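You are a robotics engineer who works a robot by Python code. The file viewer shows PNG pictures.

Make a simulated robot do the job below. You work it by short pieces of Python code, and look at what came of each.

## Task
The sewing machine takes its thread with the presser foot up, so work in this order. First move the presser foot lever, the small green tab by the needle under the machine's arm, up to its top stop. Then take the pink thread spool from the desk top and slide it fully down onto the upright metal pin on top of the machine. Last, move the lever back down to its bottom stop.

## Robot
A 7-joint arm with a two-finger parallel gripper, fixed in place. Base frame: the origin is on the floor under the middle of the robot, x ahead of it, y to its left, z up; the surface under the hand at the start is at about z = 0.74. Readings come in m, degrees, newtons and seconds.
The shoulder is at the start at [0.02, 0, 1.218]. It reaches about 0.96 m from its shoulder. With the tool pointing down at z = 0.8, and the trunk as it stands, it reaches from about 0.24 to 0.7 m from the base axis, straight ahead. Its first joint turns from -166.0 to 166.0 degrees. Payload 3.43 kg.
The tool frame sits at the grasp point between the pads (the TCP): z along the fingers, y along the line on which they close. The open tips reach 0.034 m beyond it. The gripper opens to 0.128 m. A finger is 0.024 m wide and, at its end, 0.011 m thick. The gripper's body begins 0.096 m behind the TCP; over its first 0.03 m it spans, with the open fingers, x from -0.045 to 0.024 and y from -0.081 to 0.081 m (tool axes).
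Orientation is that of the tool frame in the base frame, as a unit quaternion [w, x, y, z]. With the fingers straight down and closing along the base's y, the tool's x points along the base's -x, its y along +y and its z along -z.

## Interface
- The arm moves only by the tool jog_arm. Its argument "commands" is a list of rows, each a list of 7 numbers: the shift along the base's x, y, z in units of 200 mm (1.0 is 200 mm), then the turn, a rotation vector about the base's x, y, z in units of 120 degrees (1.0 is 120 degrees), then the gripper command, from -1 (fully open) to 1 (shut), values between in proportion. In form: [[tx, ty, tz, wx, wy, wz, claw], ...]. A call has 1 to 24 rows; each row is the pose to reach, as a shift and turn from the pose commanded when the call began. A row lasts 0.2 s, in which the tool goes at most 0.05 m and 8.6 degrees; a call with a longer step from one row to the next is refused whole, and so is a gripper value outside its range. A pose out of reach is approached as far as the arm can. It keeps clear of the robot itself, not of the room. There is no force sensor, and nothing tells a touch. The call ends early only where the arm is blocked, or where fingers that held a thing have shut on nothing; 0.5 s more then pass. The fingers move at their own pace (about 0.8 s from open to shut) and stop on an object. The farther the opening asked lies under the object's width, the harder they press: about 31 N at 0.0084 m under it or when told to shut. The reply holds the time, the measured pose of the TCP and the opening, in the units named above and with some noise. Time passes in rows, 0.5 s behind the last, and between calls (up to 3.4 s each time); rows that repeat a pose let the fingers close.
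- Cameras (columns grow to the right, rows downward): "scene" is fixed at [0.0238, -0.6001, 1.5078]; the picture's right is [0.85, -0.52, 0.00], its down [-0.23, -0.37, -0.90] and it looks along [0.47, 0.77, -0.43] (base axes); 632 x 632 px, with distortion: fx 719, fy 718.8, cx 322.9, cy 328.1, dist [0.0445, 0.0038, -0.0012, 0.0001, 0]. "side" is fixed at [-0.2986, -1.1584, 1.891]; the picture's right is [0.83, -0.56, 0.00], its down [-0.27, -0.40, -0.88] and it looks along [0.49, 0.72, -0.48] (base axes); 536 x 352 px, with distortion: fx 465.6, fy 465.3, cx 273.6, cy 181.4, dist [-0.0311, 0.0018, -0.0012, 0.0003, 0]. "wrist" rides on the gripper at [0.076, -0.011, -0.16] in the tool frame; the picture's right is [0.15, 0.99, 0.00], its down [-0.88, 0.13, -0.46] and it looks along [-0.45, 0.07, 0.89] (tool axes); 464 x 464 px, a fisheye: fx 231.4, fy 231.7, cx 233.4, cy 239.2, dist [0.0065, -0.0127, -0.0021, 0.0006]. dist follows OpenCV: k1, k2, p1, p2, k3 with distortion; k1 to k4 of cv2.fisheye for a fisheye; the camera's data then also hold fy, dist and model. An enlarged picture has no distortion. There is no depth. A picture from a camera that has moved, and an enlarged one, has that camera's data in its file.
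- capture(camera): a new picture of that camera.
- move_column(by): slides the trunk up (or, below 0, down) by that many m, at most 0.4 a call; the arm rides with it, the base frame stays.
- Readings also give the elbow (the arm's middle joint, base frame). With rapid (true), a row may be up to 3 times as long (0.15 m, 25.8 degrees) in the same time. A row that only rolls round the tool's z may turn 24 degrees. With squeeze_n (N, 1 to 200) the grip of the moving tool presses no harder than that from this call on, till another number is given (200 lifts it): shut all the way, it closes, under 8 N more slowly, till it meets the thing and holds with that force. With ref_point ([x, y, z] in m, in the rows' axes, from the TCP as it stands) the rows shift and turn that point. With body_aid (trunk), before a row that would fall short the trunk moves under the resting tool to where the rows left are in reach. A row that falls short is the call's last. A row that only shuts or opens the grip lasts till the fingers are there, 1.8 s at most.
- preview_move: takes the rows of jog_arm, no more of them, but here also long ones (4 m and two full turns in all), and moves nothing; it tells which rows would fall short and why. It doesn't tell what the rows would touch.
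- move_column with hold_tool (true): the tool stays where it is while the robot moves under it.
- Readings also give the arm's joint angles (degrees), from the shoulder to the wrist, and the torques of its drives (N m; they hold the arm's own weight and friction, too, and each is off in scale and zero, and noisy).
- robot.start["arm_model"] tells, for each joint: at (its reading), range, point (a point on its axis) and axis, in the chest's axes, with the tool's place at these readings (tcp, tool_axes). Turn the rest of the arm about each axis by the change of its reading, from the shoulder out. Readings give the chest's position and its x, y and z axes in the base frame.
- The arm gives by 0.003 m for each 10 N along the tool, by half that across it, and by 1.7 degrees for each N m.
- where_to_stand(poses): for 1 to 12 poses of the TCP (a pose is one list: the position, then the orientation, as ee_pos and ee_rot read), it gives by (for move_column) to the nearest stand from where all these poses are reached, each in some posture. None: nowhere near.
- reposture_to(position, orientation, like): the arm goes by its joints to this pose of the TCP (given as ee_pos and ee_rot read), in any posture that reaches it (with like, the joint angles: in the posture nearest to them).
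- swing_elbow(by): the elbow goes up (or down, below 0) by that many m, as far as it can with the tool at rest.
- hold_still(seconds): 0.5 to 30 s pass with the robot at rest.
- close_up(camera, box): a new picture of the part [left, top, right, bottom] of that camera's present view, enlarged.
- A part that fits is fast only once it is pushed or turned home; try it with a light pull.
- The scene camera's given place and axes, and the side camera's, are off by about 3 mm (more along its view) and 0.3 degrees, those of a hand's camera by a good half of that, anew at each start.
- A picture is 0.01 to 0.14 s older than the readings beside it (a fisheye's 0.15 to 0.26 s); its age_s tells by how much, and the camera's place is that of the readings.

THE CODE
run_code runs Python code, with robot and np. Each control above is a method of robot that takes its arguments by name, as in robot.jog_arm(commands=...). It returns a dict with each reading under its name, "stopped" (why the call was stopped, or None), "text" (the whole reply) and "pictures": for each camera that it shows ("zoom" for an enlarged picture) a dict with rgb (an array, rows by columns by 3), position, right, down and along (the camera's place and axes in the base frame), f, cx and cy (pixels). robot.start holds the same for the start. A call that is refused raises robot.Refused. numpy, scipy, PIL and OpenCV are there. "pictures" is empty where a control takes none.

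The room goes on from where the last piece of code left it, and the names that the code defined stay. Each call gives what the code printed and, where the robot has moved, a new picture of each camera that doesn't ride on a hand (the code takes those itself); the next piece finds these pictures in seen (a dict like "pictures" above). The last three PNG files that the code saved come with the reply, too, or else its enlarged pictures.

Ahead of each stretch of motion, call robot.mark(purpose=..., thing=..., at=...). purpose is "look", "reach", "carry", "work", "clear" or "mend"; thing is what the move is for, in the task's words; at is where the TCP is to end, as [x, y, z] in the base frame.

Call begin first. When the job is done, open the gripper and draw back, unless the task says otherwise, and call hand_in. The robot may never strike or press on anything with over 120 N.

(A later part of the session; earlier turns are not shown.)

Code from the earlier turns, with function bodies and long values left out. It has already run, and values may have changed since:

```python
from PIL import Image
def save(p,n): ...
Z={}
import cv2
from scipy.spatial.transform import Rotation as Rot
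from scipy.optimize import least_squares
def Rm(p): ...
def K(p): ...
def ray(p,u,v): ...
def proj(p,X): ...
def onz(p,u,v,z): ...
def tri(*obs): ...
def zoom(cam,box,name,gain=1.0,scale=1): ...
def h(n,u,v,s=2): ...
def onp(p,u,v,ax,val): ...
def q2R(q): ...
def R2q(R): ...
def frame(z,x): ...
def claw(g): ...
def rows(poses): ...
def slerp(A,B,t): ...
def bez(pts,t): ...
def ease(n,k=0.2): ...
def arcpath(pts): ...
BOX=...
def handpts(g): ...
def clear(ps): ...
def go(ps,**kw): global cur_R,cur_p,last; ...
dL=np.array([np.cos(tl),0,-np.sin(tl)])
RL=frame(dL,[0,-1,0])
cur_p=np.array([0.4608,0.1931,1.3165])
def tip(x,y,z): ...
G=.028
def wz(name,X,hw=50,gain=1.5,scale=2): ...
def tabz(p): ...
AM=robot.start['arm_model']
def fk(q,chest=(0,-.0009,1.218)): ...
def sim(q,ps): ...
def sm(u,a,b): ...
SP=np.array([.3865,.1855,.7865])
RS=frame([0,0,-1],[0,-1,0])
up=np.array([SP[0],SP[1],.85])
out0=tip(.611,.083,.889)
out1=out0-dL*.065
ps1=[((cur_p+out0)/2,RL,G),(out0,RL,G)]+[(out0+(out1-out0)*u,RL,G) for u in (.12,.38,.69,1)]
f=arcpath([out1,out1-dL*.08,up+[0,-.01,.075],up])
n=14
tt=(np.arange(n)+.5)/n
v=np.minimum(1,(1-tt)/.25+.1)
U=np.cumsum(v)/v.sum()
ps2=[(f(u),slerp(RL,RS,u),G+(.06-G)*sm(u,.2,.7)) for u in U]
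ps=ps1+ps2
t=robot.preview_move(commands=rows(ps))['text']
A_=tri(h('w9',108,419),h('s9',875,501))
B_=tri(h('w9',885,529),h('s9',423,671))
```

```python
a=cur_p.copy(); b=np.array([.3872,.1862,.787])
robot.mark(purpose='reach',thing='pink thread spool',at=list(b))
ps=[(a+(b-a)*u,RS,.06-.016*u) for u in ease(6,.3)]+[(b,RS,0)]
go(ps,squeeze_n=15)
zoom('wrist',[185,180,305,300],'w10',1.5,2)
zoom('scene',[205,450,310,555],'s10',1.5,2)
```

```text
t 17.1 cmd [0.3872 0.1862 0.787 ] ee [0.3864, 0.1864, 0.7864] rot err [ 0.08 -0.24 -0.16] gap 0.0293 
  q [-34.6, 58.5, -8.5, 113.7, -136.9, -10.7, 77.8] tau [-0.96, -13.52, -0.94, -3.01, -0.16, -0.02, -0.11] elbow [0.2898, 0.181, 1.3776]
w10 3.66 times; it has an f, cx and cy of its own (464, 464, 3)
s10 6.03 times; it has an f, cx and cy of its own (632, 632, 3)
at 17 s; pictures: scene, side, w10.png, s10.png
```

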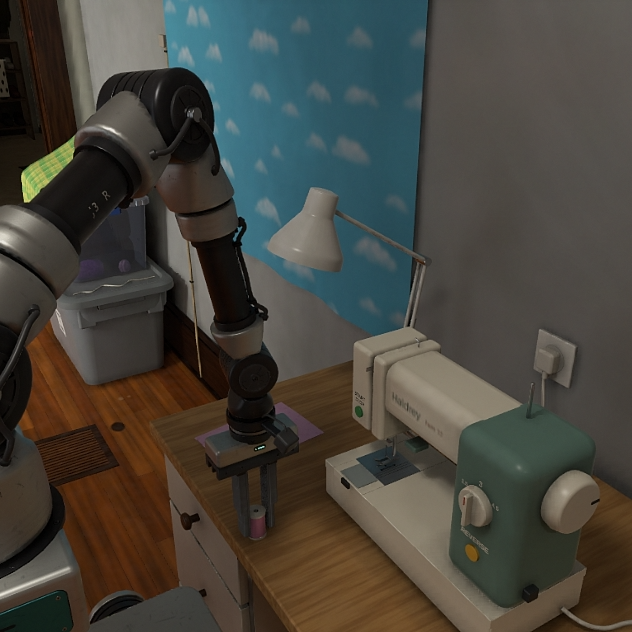

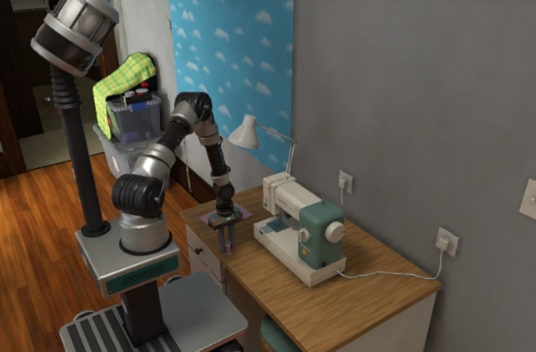

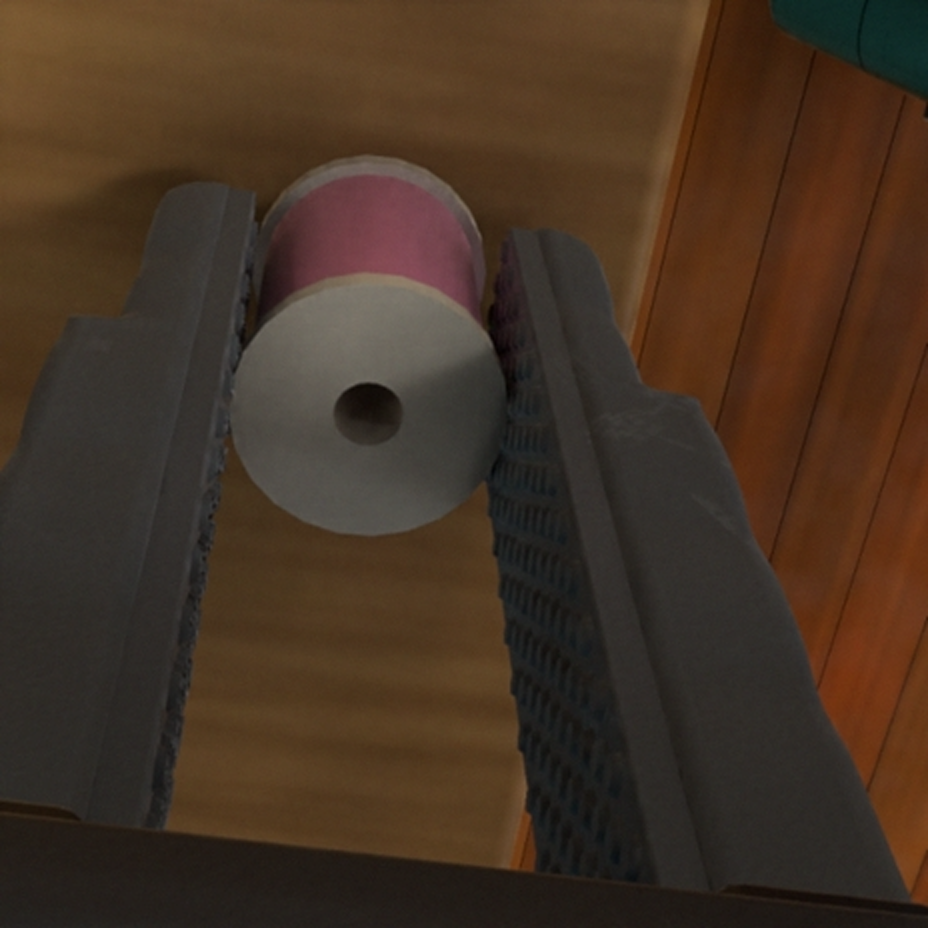

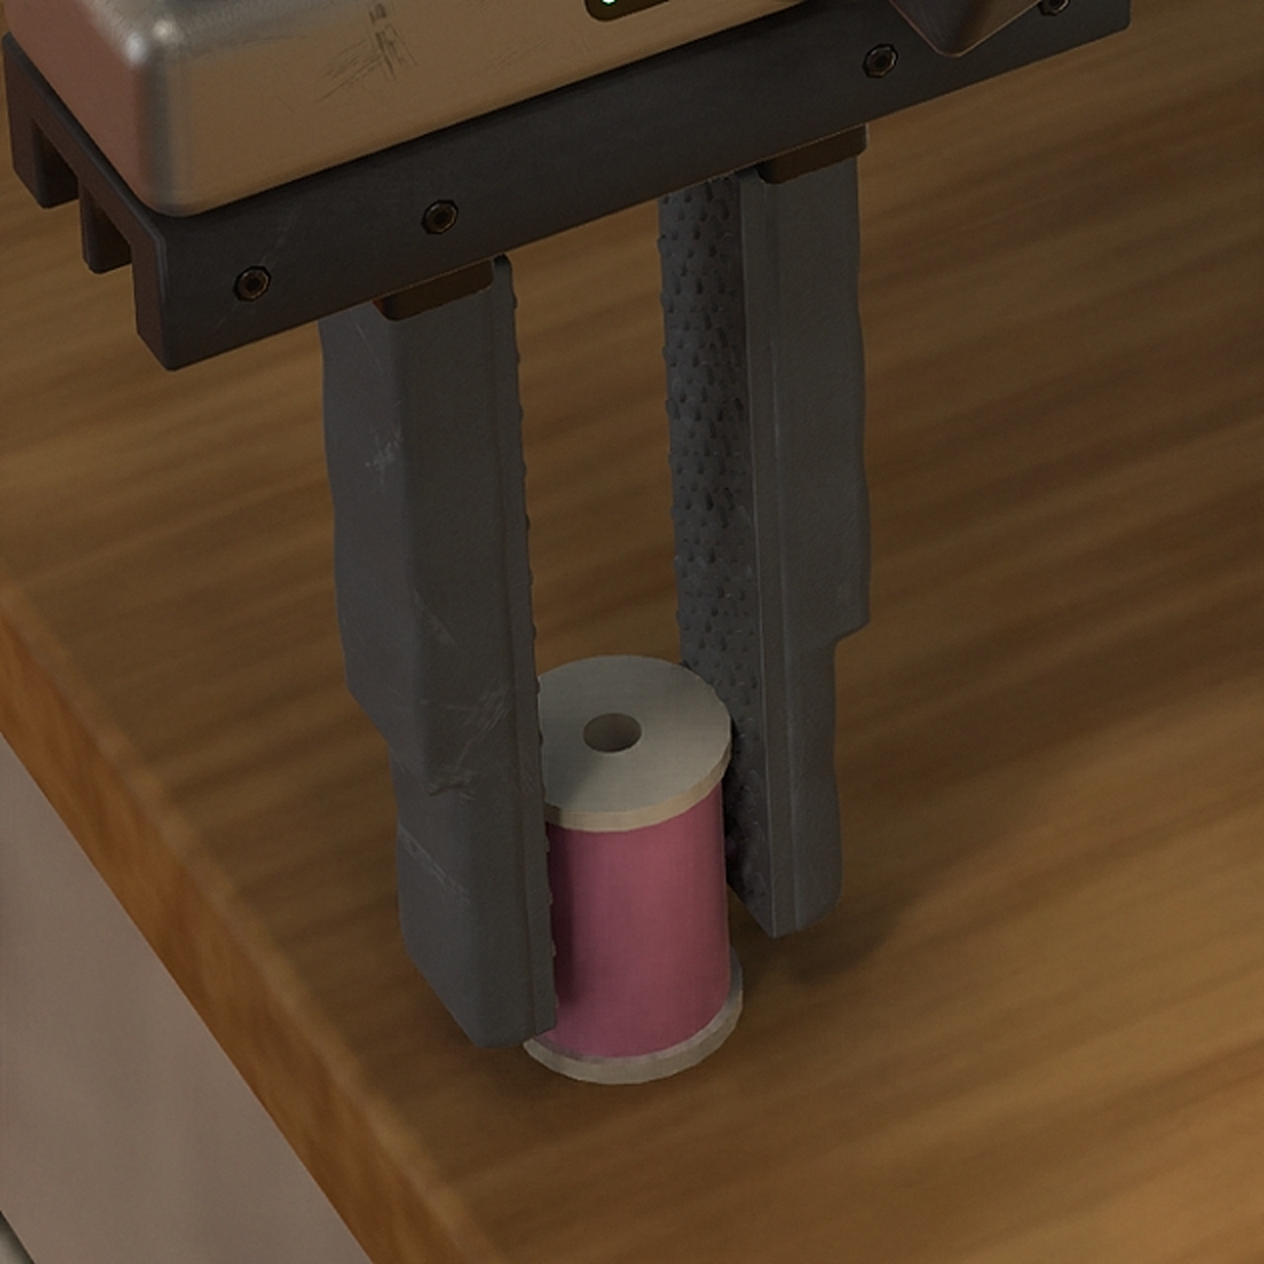

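```python
PIN=np.array([.628,-.0931,1.0742])
BOX.pop('spool',None)
hov=PIN+[0,.02,.045+.016]
a=cur_p.copy()
f=arcpath([a,a+[0,0,.16],[.45,.10,1.18],hov+[-.04,.08,.04],hov])
ps=[(f(u),RS,0) for u in ease(22,.22)]
clear(ps); t=robot.preview_move(commands=rows(ps+[(PIN+[0,0,.05],RS,0),(PIN+[0,0,-.005],RS,0)]))['text']; print(t); assert t=='every row is in reach'
robot.mark(purpose='carry',thing='pink thread spool',at=[.628,-.093,1.071])
go(ps)
zoom('wrist',[190,165,280,255],'w11',1.5,2)
zoom('scene',[480,315,585,420],'s11',1.5,2)
c=proj(seen['side'],PIN+[0,0,.01])[0]
zoom('side',[int(c[0]-36),int(c[1]-24),int(c[0]+36),int(c[1]+24)],'d11',1.5,2)
```

```text
clear {'bed': (0.091, 0), 'head': (0.056, 6), 'arm': (0.076, 21), 'pillar': (0.074, 21), 'dial': (0.147, 21), 'needle': (0.107, 1), 'pin': (0.026, 21), 'desk': (0.018, 0)} max step 0.032 0.0
every row is in reach
t 22.0 cmd [ 0.628  -0.0731  1.1352] ee [0.6303, -0.0746, 1.1351] rot err [-0.08 -0.08 -0.16] gap 0.0293 
  q [-17.7, 51.1, -49.4, 65.0, -143.0, -78.7, 63.4] tau [-1.6, -15.17, -4.14, -8.03, -0.09, 0.12, -0.16] elbow [0.3104, 0.0666, 1.4255]
w11 4.91 times; it has an f, cx and cy of its own (464, 464, 3)
s11 6.03 times; it has an f, cx and cy of its own (632, 632, 3)
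d11 7.29 times; it has an f, cx and cy of its own (351, 536, 3)
at 22 s; pictures: scene, side, w11.png, s11.png, d11.png
```

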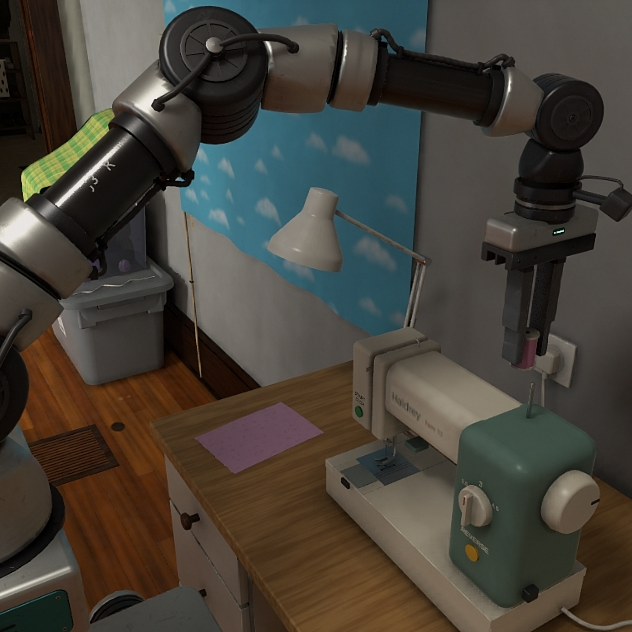

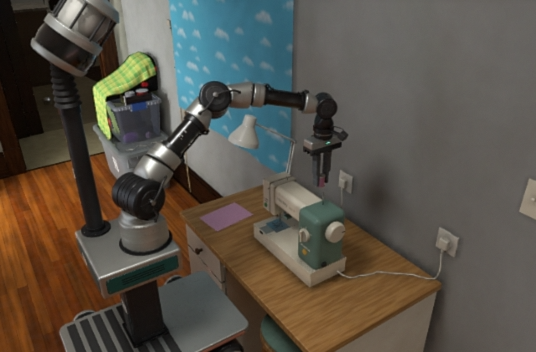

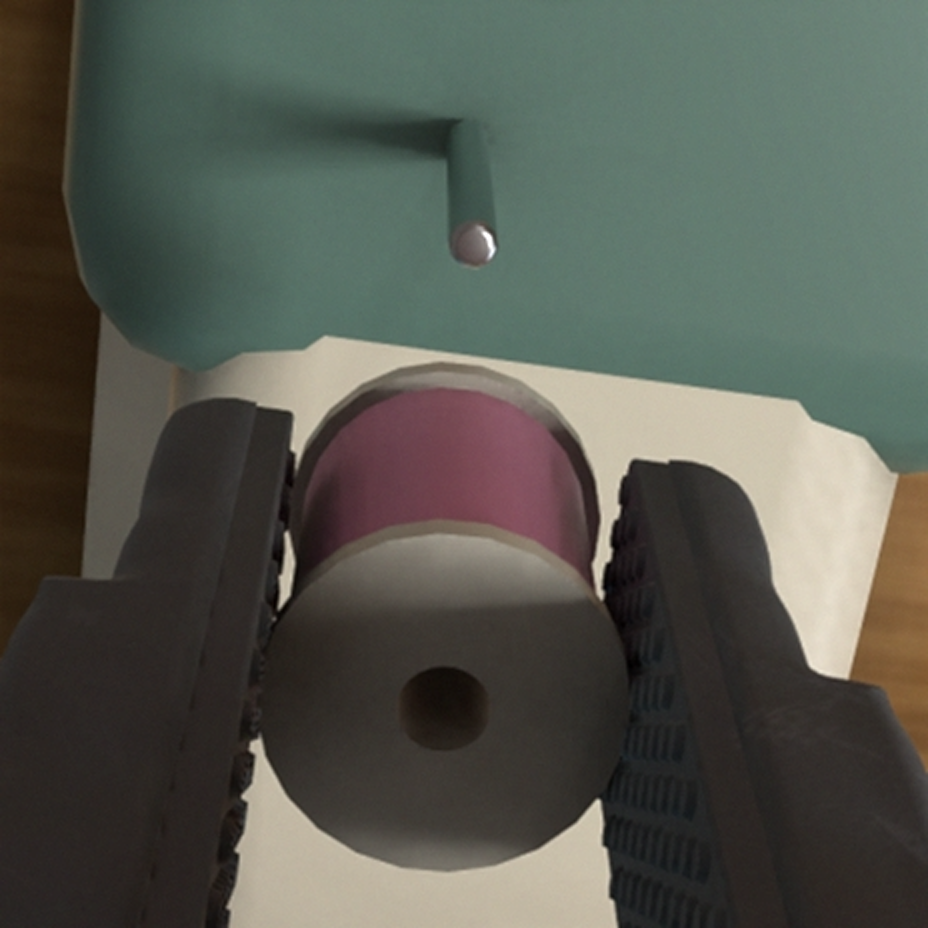

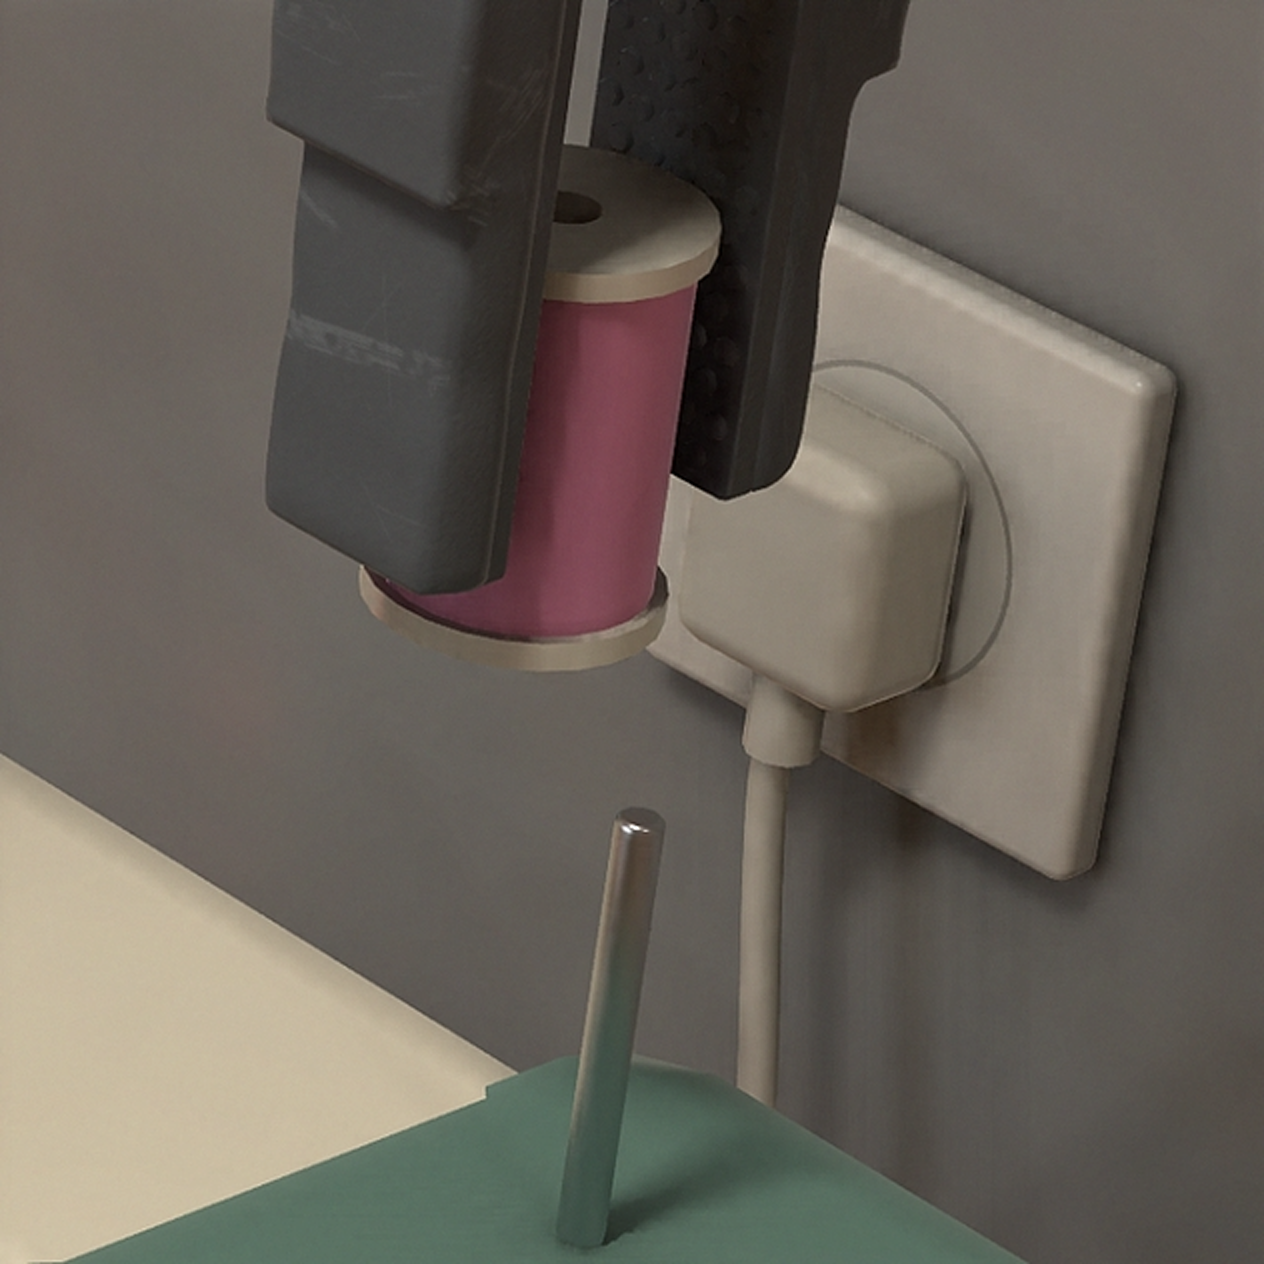

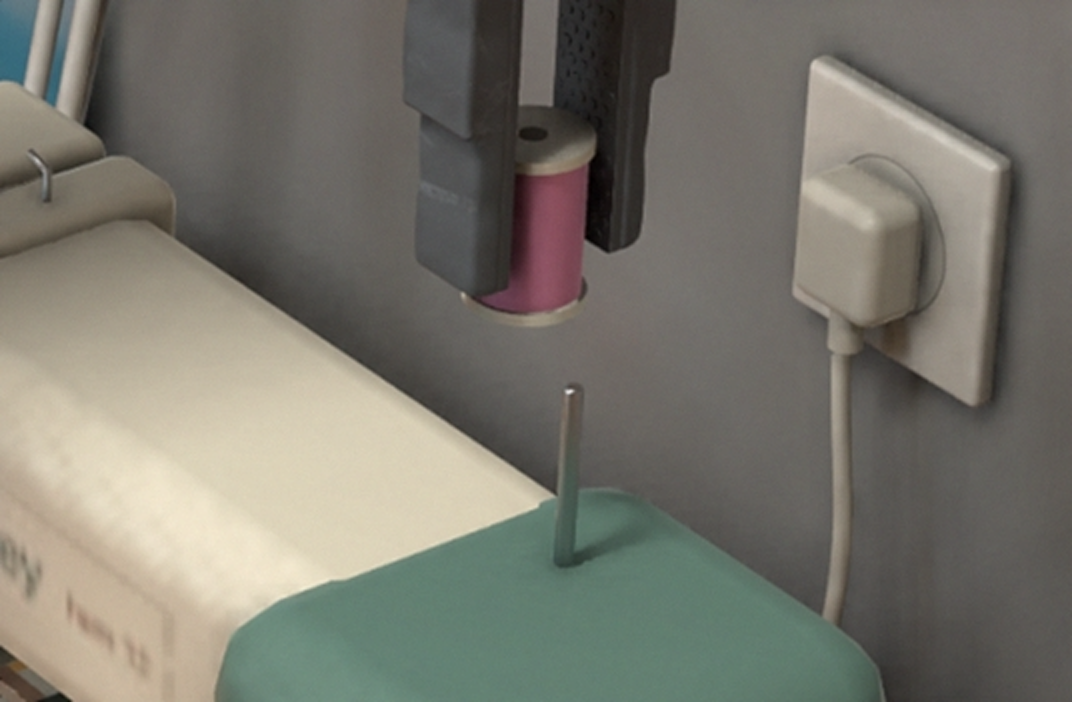

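```python
pt=tri(h('w11',473.5,245),h('s11',639.5,821)); pb=tri(h('w11',469,139),h('s11',581,1236)); print('pin',pt,pb)
st=tri(h('w11',444,708),h('s11',564,205)); print('spool top',st)
def fitc(obs,x0):
    def res(x):
        return [ (np.linalg.norm(onz(*h(n,u,v),x[2])[:2]-x[:2])-x[3])*1000 for n,L in obs for u,v in L]
    r=least_squares(res,list(x0)+[.0146]); return r.x.round(4),np.round(r.fun,2)
sb=fitc([('w11',[(447,362),(400,369),(362,385),(330,412),(305,450),(495,370),(535,391),(568,424),(592,470),(599,505)]),('s11',[(360,590),(383,623),(420,646),(470,662),(530,670),(580,668),(625,657),(655,638),(666,612)])],[.63,-.073,1.09]); print('spool bottom',sb)
print('offset',pt[0]-sb[0][:3])
def overlay(n,circles,out):
    im=np.array(Image.open(n+'.png')).copy()
    for c,r in circles:
        A=np.linspace(0,6.283,48);X=np.array(c)+r*np.c_[np.cos(A),np.sin(A),0*A]
        for u,v in (proj(Z[n],X)+.5)*2-.5: cv2.circle(im,(int(round(u)),int(round(v))),1,(0,255,0),-1)
    Image.fromarray(im).save(out)
C=[(sb[0][:3],sb[0][3]),(st[0],.0146),(pt[0],.0024)]
overlay('w11',C,'o1.png');overlay('s11',C,'o2.png')
print(Z['w11']['position']-RS.apply([.076,-.011,-.16]))
```

```text
pin (array([ 0.6291, -0.0942,  1.0727]), [0.0022, 0.0022]) (array([ 0.6292, -0.0945,  1.0241]), [0.0022, 0.0022])
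spool top (array([ 0.6293, -0.0725,  1.132 ]), [0.0012, 0.0012])
spool bottom (array([ 0.6295, -0.072 ,  1.0889,  0.0159]), array([ 1.09,  0.99,  0.87,  0.5 , -0.  ,  0.95,  0.56,  0.01, -0.55,
       -0.87, -0.06,  0.33,  0.56,  0.35, -0.09, -0.57, -1.05, -1.42,
       -1.57]))
offset [-0.0004 -0.0222 -0.0162]
[ 0.6297 -0.0753  1.136 ]
at 22 s; pictures: o1.png, o2.png
```

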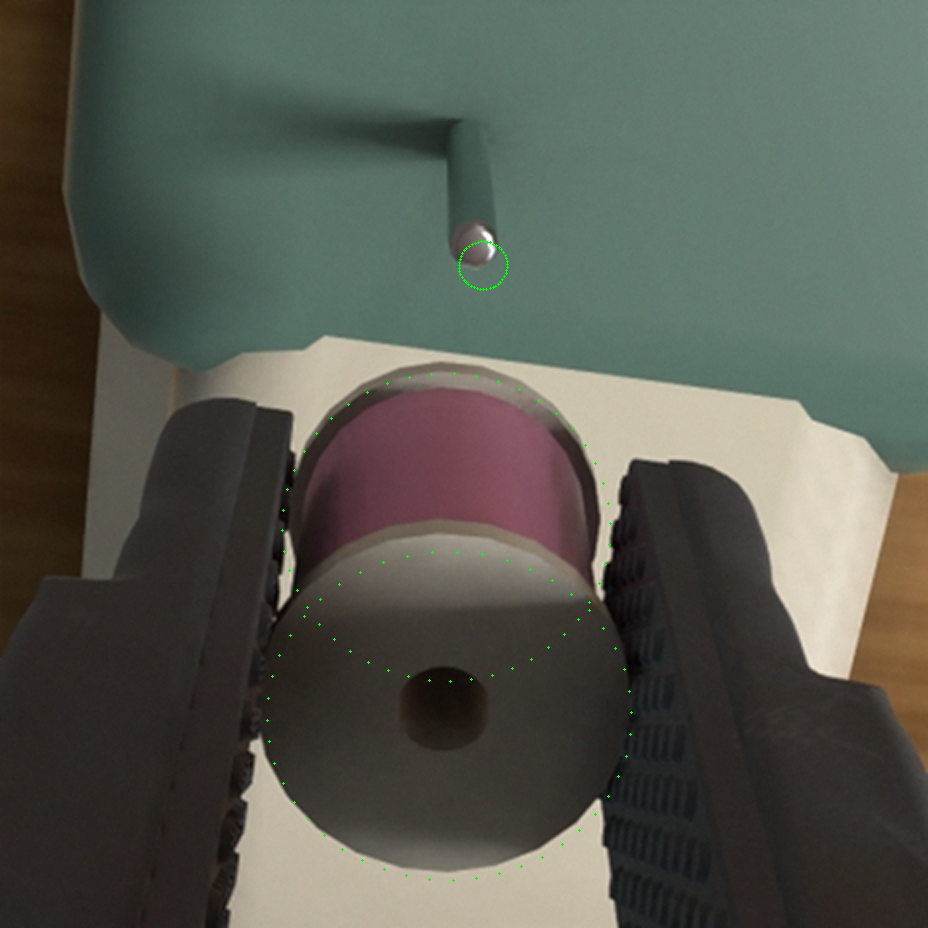

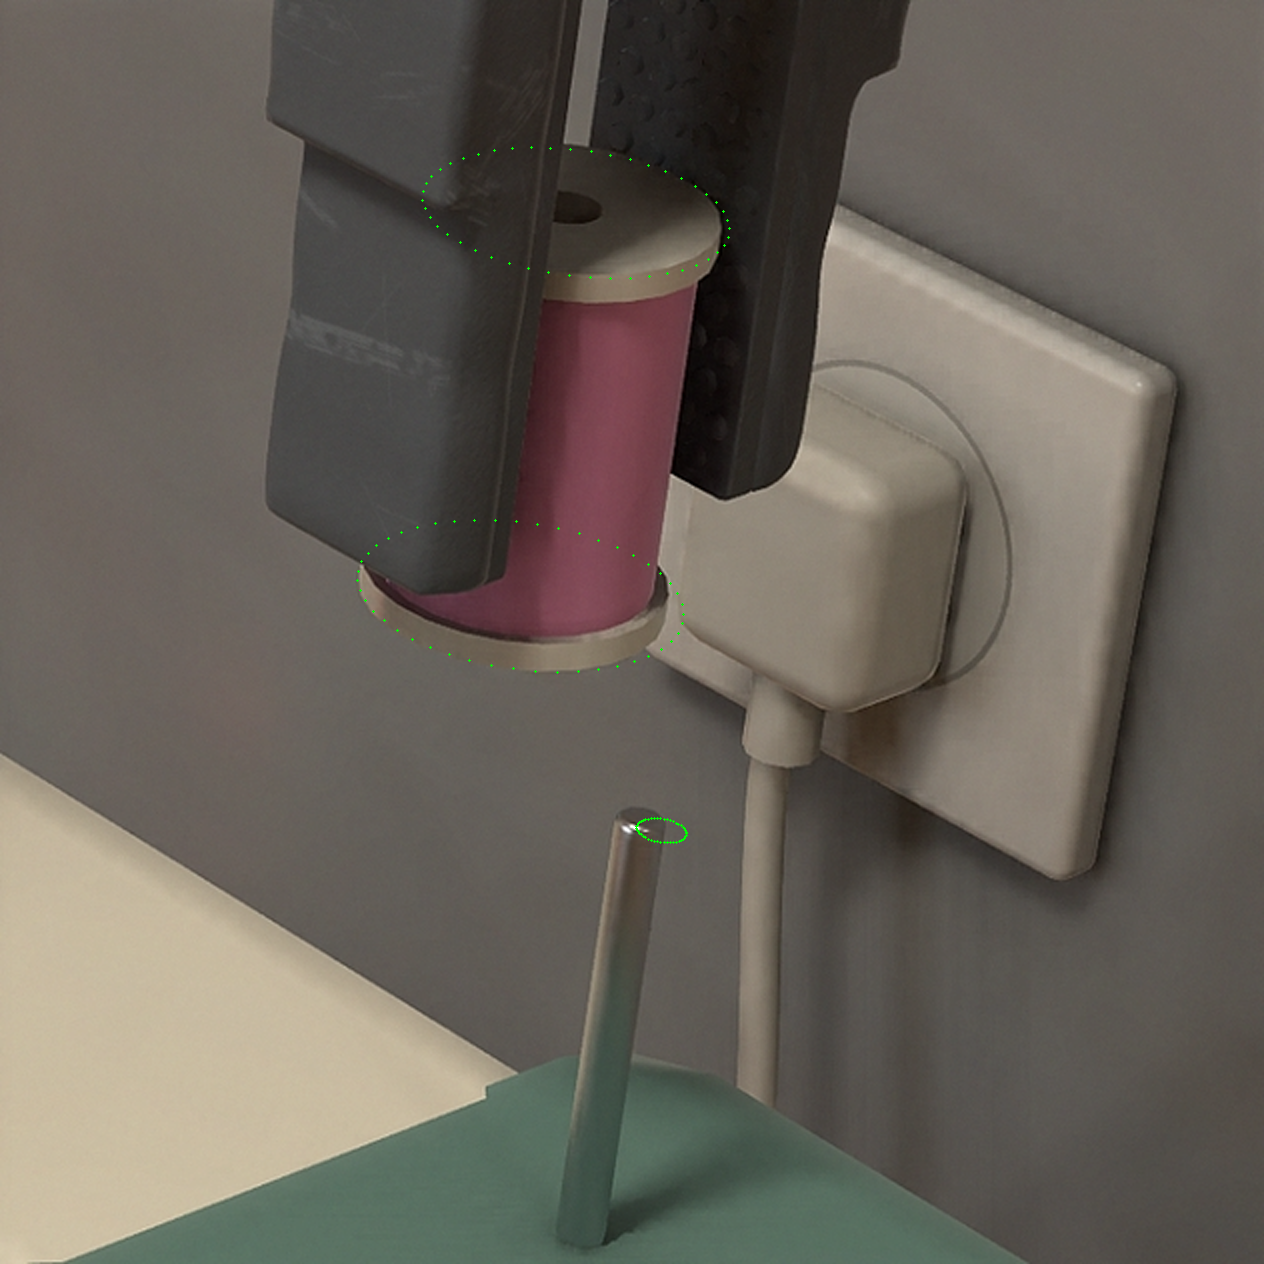

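```python
def fit1(n,L,z,r=None):
    X=np.array([onz(*h(n,u,v),z)[:2] for u,v in L])
    s=least_squares(lambda x:(np.linalg.norm(X-x[:2],axis=1)-(r or x[2]))*1000,list(cur_p[:2])+[.0146]); return s.x,np.abs(s.fun).max()
LW=[(447,362),(400,369),(362,385),(330,412),(305,450),(495,370),(535,391),(568,424),(592,470),(599,505)]
LS=[(360,590),(383,623),(420,646),(470,662),(530,670),(580,668),(625,657),(655,638),(666,612)]
for dz in (.013,.014,.015,.016,.017):
    cw,ew=fit1('w11',LW,1.0742+dz); cs,es=fit1('s11',LS,1.0742+dz)
    print(dz,'wrist',((onz(*h('w11',473.5,245),1.0742)[:2]-cw[:2])*1000).round(2),cw.round(4),round(ew,2),'scene',((onz(*h('s11',639.5,821),1.0742)[:2]-cs[:2])*1000).round(2),cs.round(4),round(es,2))
print('top w',onz(*h('w11',444,708),1.0742+.015+.0445),'pin w',onz(*h('w11',473.5,245),1.0742),onz(*h('w11',469,139),1.0255))
print('top s',onz(*h('s11',564,205),1.0742+.015+.0445),'pin s',onz(*h('s11',639.5,821),1.0742),onz(*h('s11',581,1236),1.0255))
# averaged readings at rest
E=np.array([robot.capture(camera='wrist')['pictures']['wrist']['position'] for i in range(6)]); print(E-RS.apply([.076,-.011,-.16]))
zoom('wrist',[190,165,280,255],'w12',1.5,2)
zoom('scene',[480,315,585,420],'s12',1.5,2)
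```

```text
0.013 wrist [  0.53 -22.95] [ 0.6298 -0.0735  0.0149] 0.15 scene [ -4.06 -23.64] [ 0.6306 -0.07    0.015 ] 0.21
0.014 wrist [  0.48 -22.57] [ 0.6299 -0.0739  0.0148] 0.14 scene [ -2.62 -22.38] [ 0.6292 -0.0712  0.015 ] 0.21
0.015 wrist [  0.42 -22.2 ] [ 0.63   -0.0742  0.0147] 0.14 scene [ -1.18 -21.12] [ 0.6277 -0.0725  0.0149] 0.21
0.016 wrist [  0.37 -21.83] [ 0.63   -0.0746  0.0147] 0.14 scene [  0.26 -19.86] [ 0.6263 -0.0737  0.0149] 0.21
0.017 wrist [  0.32 -21.46] [ 0.6301 -0.075   0.0146] 0.14 scene [  1.71 -18.6 ] [ 0.6249 -0.075   0.0149] 0.21
top w [ 0.62995613 -0.07444399  1.1337    ] pin w [ 0.63037681 -0.0964425   1.0742    ] [ 0.63049415 -0.09664731  1.0255    ]
top s [ 0.62679588 -0.073319    1.1337    ] pin s [ 0.62655821 -0.09359865  1.0742    ] [ 0.62681973 -0.09364174  1.0255    ]
[[ 0.6297 -0.0753  1.136 ]
 [ 0.6297 -0.0753  1.136 ]
 [ 0.6297 -0.0753  1.136 ]
 [ 0.6297 -0.0753  1.136 ]
 [ 0.6297 -0.0753  1.136 ]
 [ 0.6297 -0.0753  1.136 ]]
w12 4.91 times; it has an f, cx and cy of its own (464, 464, 3)
s12 6.03 times; it has an f, cx and cy of its own (632, 632, 3)
at 22 s; pictures: w12.png, s12.png
```

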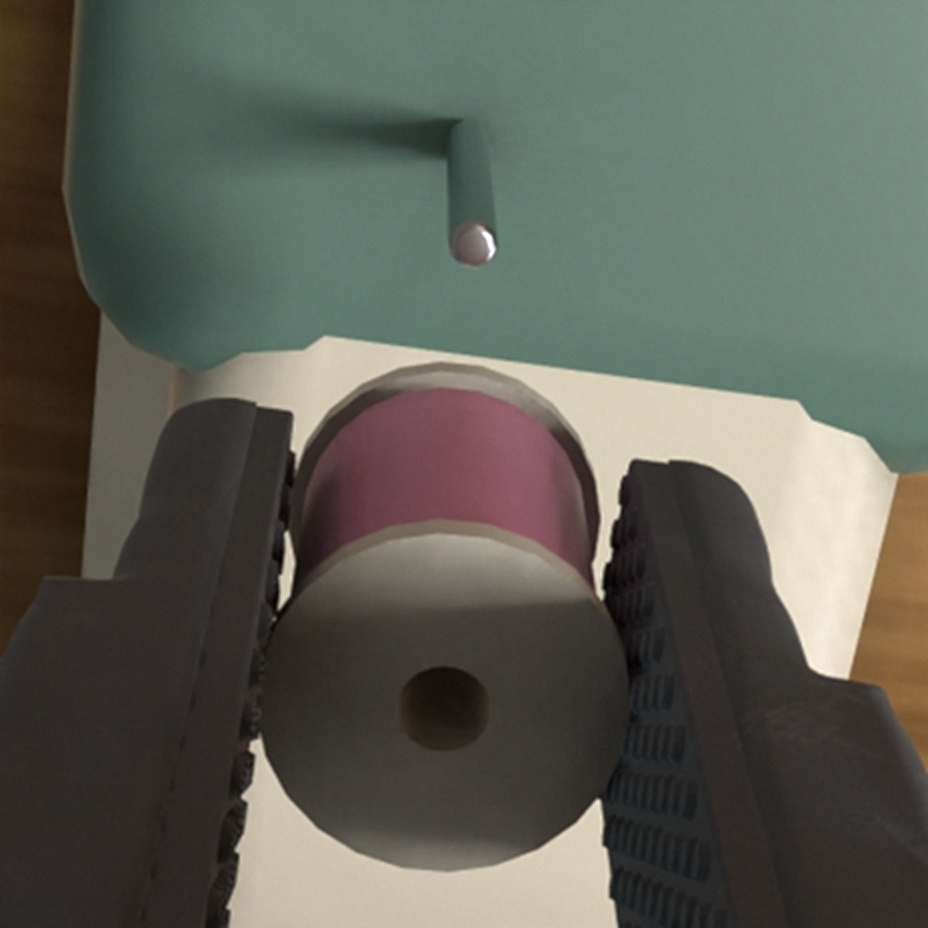

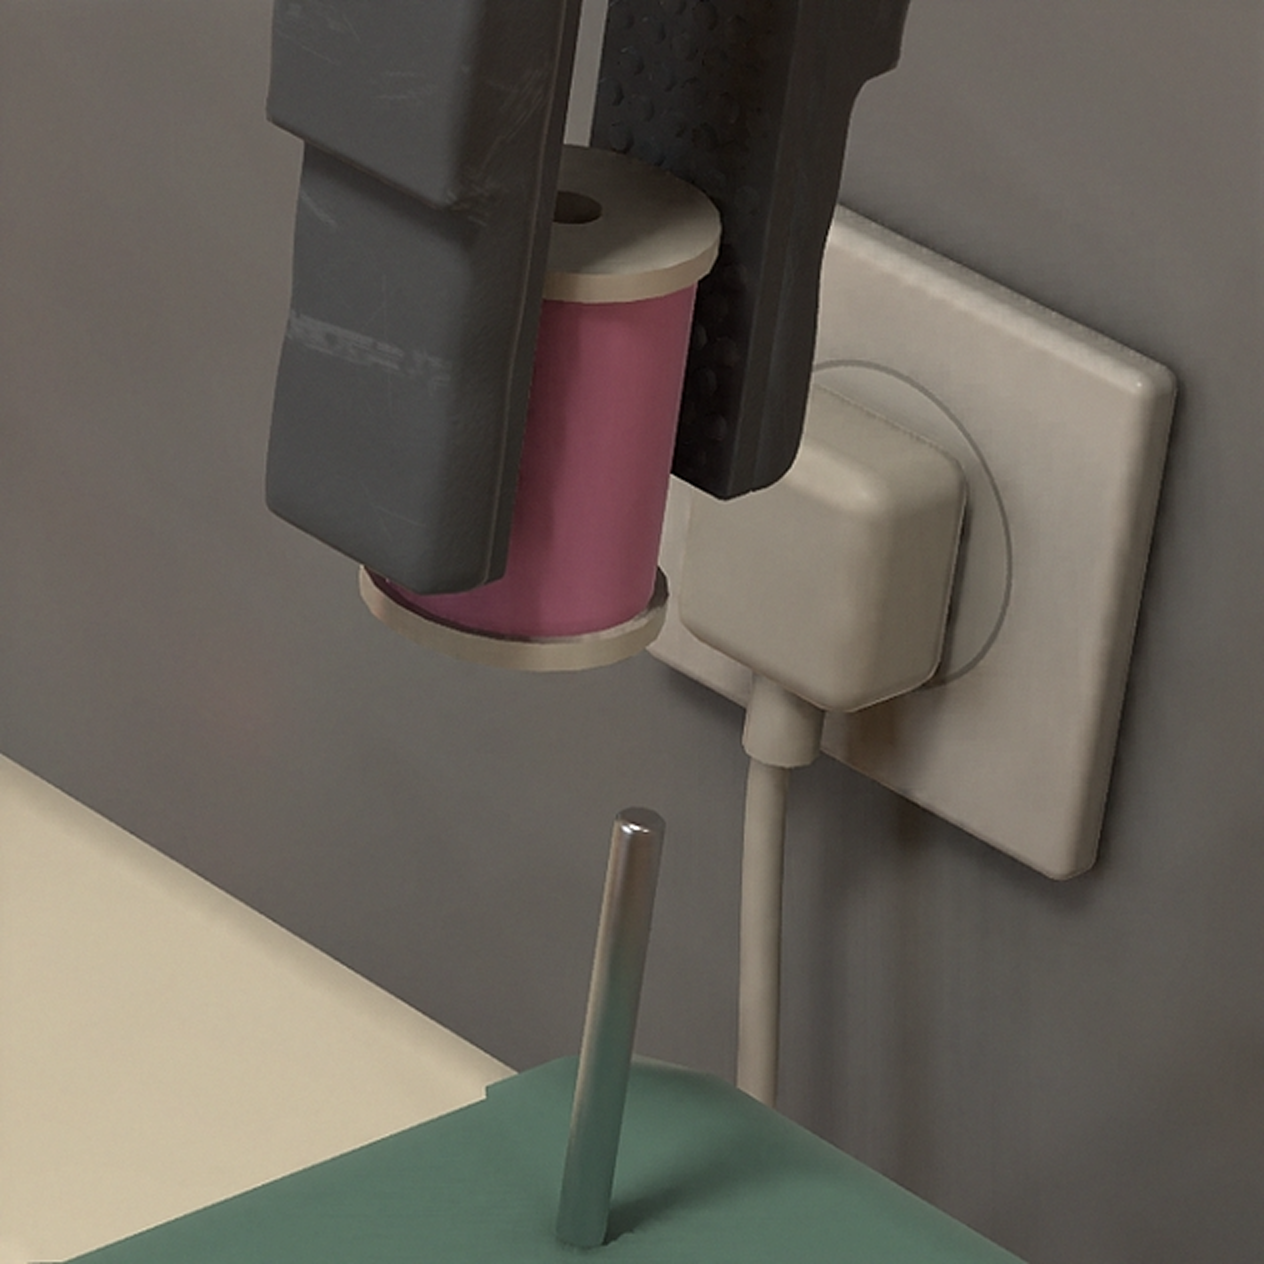

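```python
r=robot.hold_still(seconds=0.5); print(r['ee_pos'])
zoom('wrist',[190,165,280,255],'w12',1.5,2)
zoom('scene',[480,315,585,420],'s12',1.5,2)
def shift(a,b,box):
    A=cv2.cvtColor(np.array(Image.open(a+'.png')),cv2.COLOR_RGB2GRAY);B=cv2.cvtColor(np.array(Image.open(b+'.png')),cv2.COLOR_RGB2GRAY)
    l,t,r,bt=box; m=cv2.matchTemplate(B,A[t:bt,l:r],cv2.TM_CCOEFF_NORMED); _,s,_,loc=cv2.minMaxLoc(m); return np.array([loc[0]-l,loc[1]-t]),s
sw=shift('w11','w12',(440,210,510,280)); ss=shift('s11','s12',(350,560,640,690)); print(sw,ss)
for dz in (.014,.015,.016,.017):
    cw,ew=fit1('w12',LW,1.0742+dz); cs,es=fit1('s12',np.array(LS)+ss[0],1.0742+dz)
    print(dz,'wrist',((onz(*h('w12',*(sw[0]+[473.5,245])),1.0742)[:2]-cw[:2])*1000).round(2),'scene',((onz(*h('s12',639.5,821),1.0742)[:2]-cs[:2])*1000).round(2))
```

```text
[0.6301, -0.0745, 1.1349]
w12 4.91 times; it has an f, cx and cy of its own (464, 464, 3)
s12 6.03 times; it has an f, cx and cy of its own (632, 632, 3)
(array([ 5, 19]), 0.9888989329338074) (array([-2,  3]), 0.9922187328338623)
0.014 wrist [ -0.29 -20.78] scene [ -2.   -22.04]
0.015 wrist [ -0.34 -20.41] scene [ -0.56 -20.78]
0.016 wrist [ -0.39 -20.04] scene [  0.88 -19.52]
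0.017 wrist [ -0.45 -19.67] scene [  2.33 -18.26]
at 22 s; pictures: scene, side, w12.png, s12.png
```

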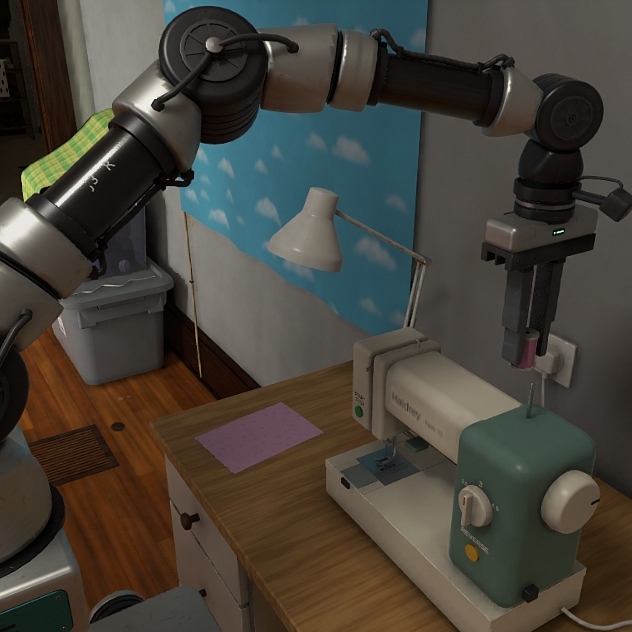

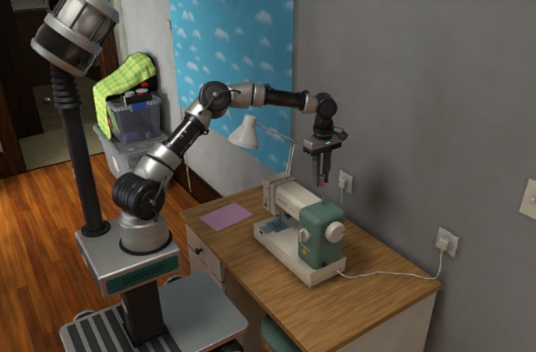

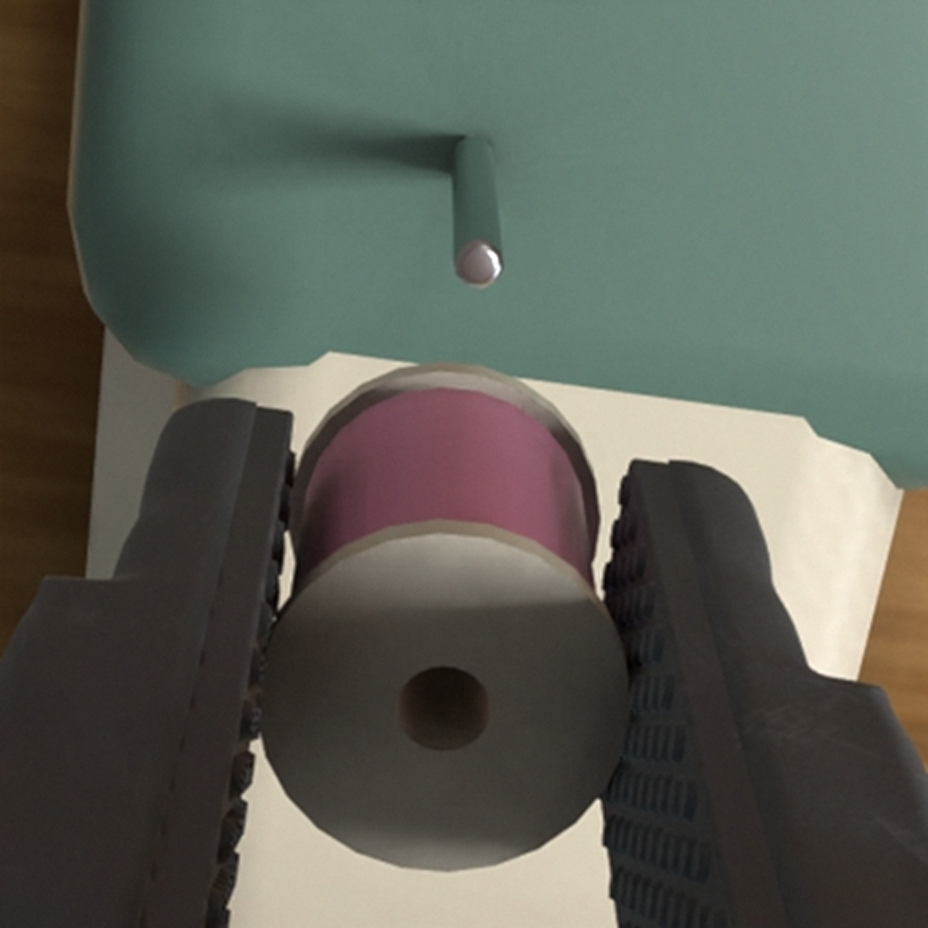

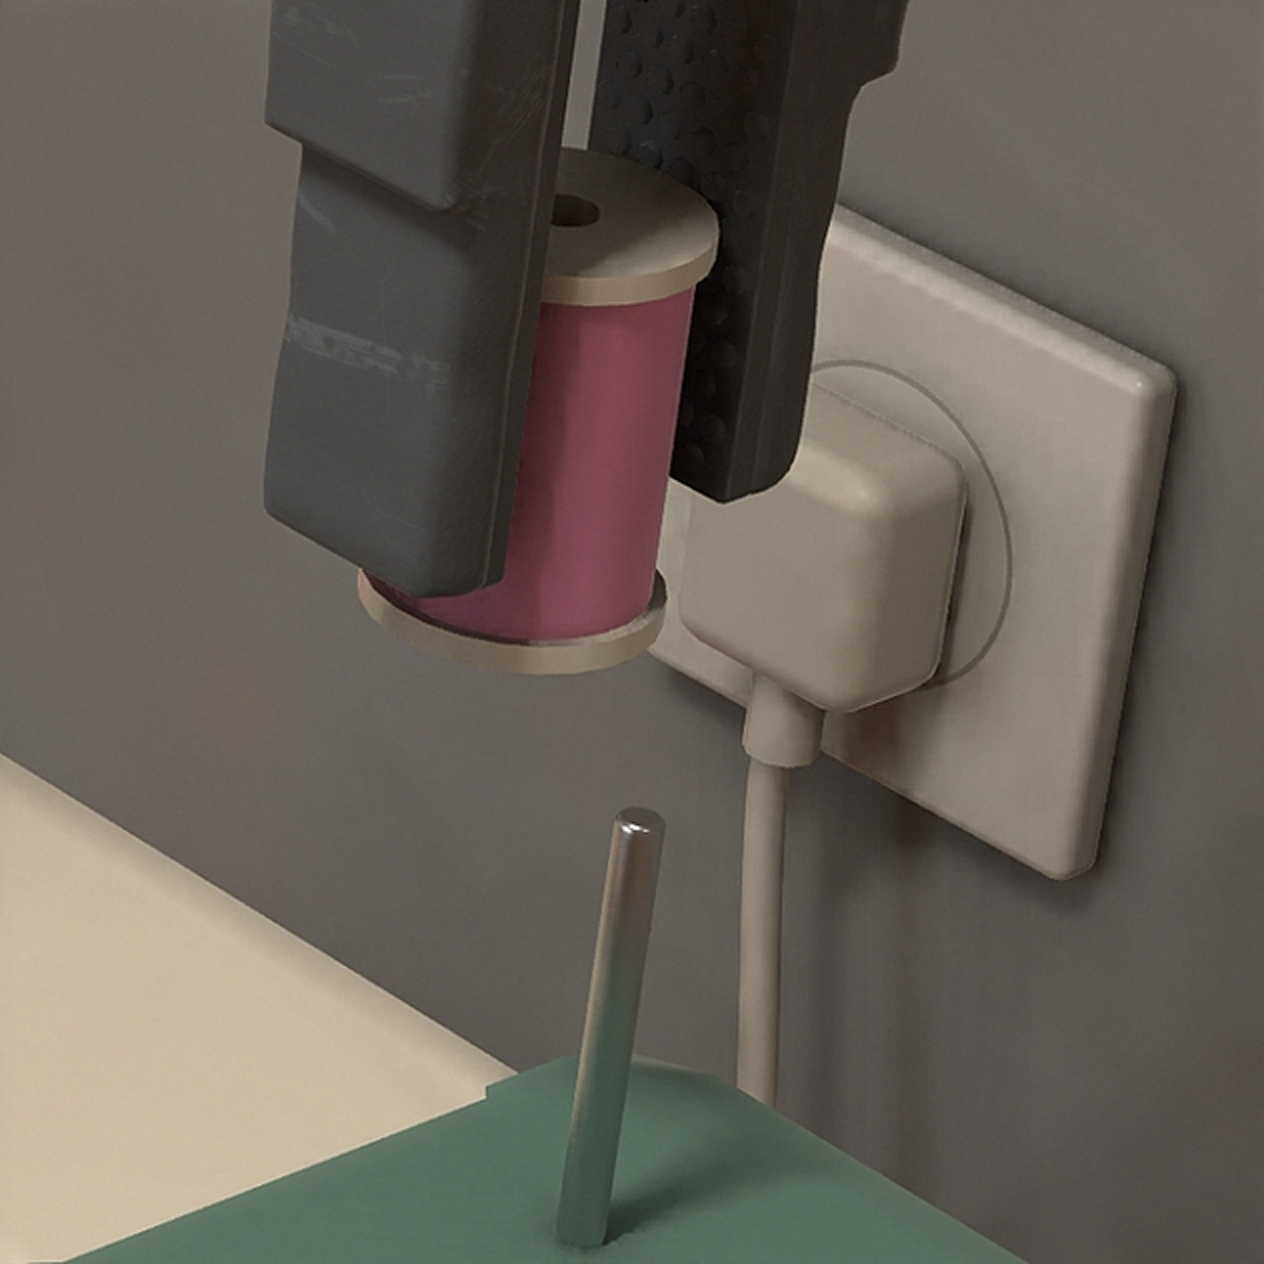

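```python
a=cur_p.copy(); b=a+[-.00035,-.0204,-.0122]
f=arcpath([a,b+[0,0,.009],b])
go([(f(u),RS,0) for u in (.15,.45,.75,.94,1)])
zoom('wrist',[190,165,280,255],'w13',1.5,2)
zoom('scene',[480,315,585,420],'s13',1.5,2)
s2=shift('s11','s13',(400,520,640,660)); s3=shift('w12','w13',(60,150,200,390)); print(s2,s3)
for dz in (.002,.003,.004):
    cs,es=fit1('s13',np.array(LS)+s2[0],1.0742+dz)
    print(dz,'scene',((onz(*h('s13',639.5,821),1.0742)[:2]-cs[:2])*1000).round(2))
```

```text
t 24.0 cmd [ 0.6276 -0.0935  1.123 ] ee [0.6284, -0.0932, 1.1227] rot err [-0.16 -0.   -0.16] gap 0.0293 
  q [-16.0, 52.0, -49.1, 65.8, -142.5, -77.3, 61.2] tau [-1.22, -15.8, -4.35, -7.48, -0.12, 0.12, -0.16] elbow [0.3149, 0.0576, 1.4197]
w13 4.91 times; it has an f, cx and cy of its own (464, 464, 3)
s13 6.03 times; it has an f, cx and cy of its own (632, 632, 3)
(array([118, 208]), 0.9819153547286987) (array([686, 269]), 0.6635145545005798)
0.002 scene [ 1.18 -0.9 ]
0.003 scene [2.58 0.27]
0.004 scene [3.97 1.45]
at 24 s; pictures: scene, side, w13.png, s13.png
```

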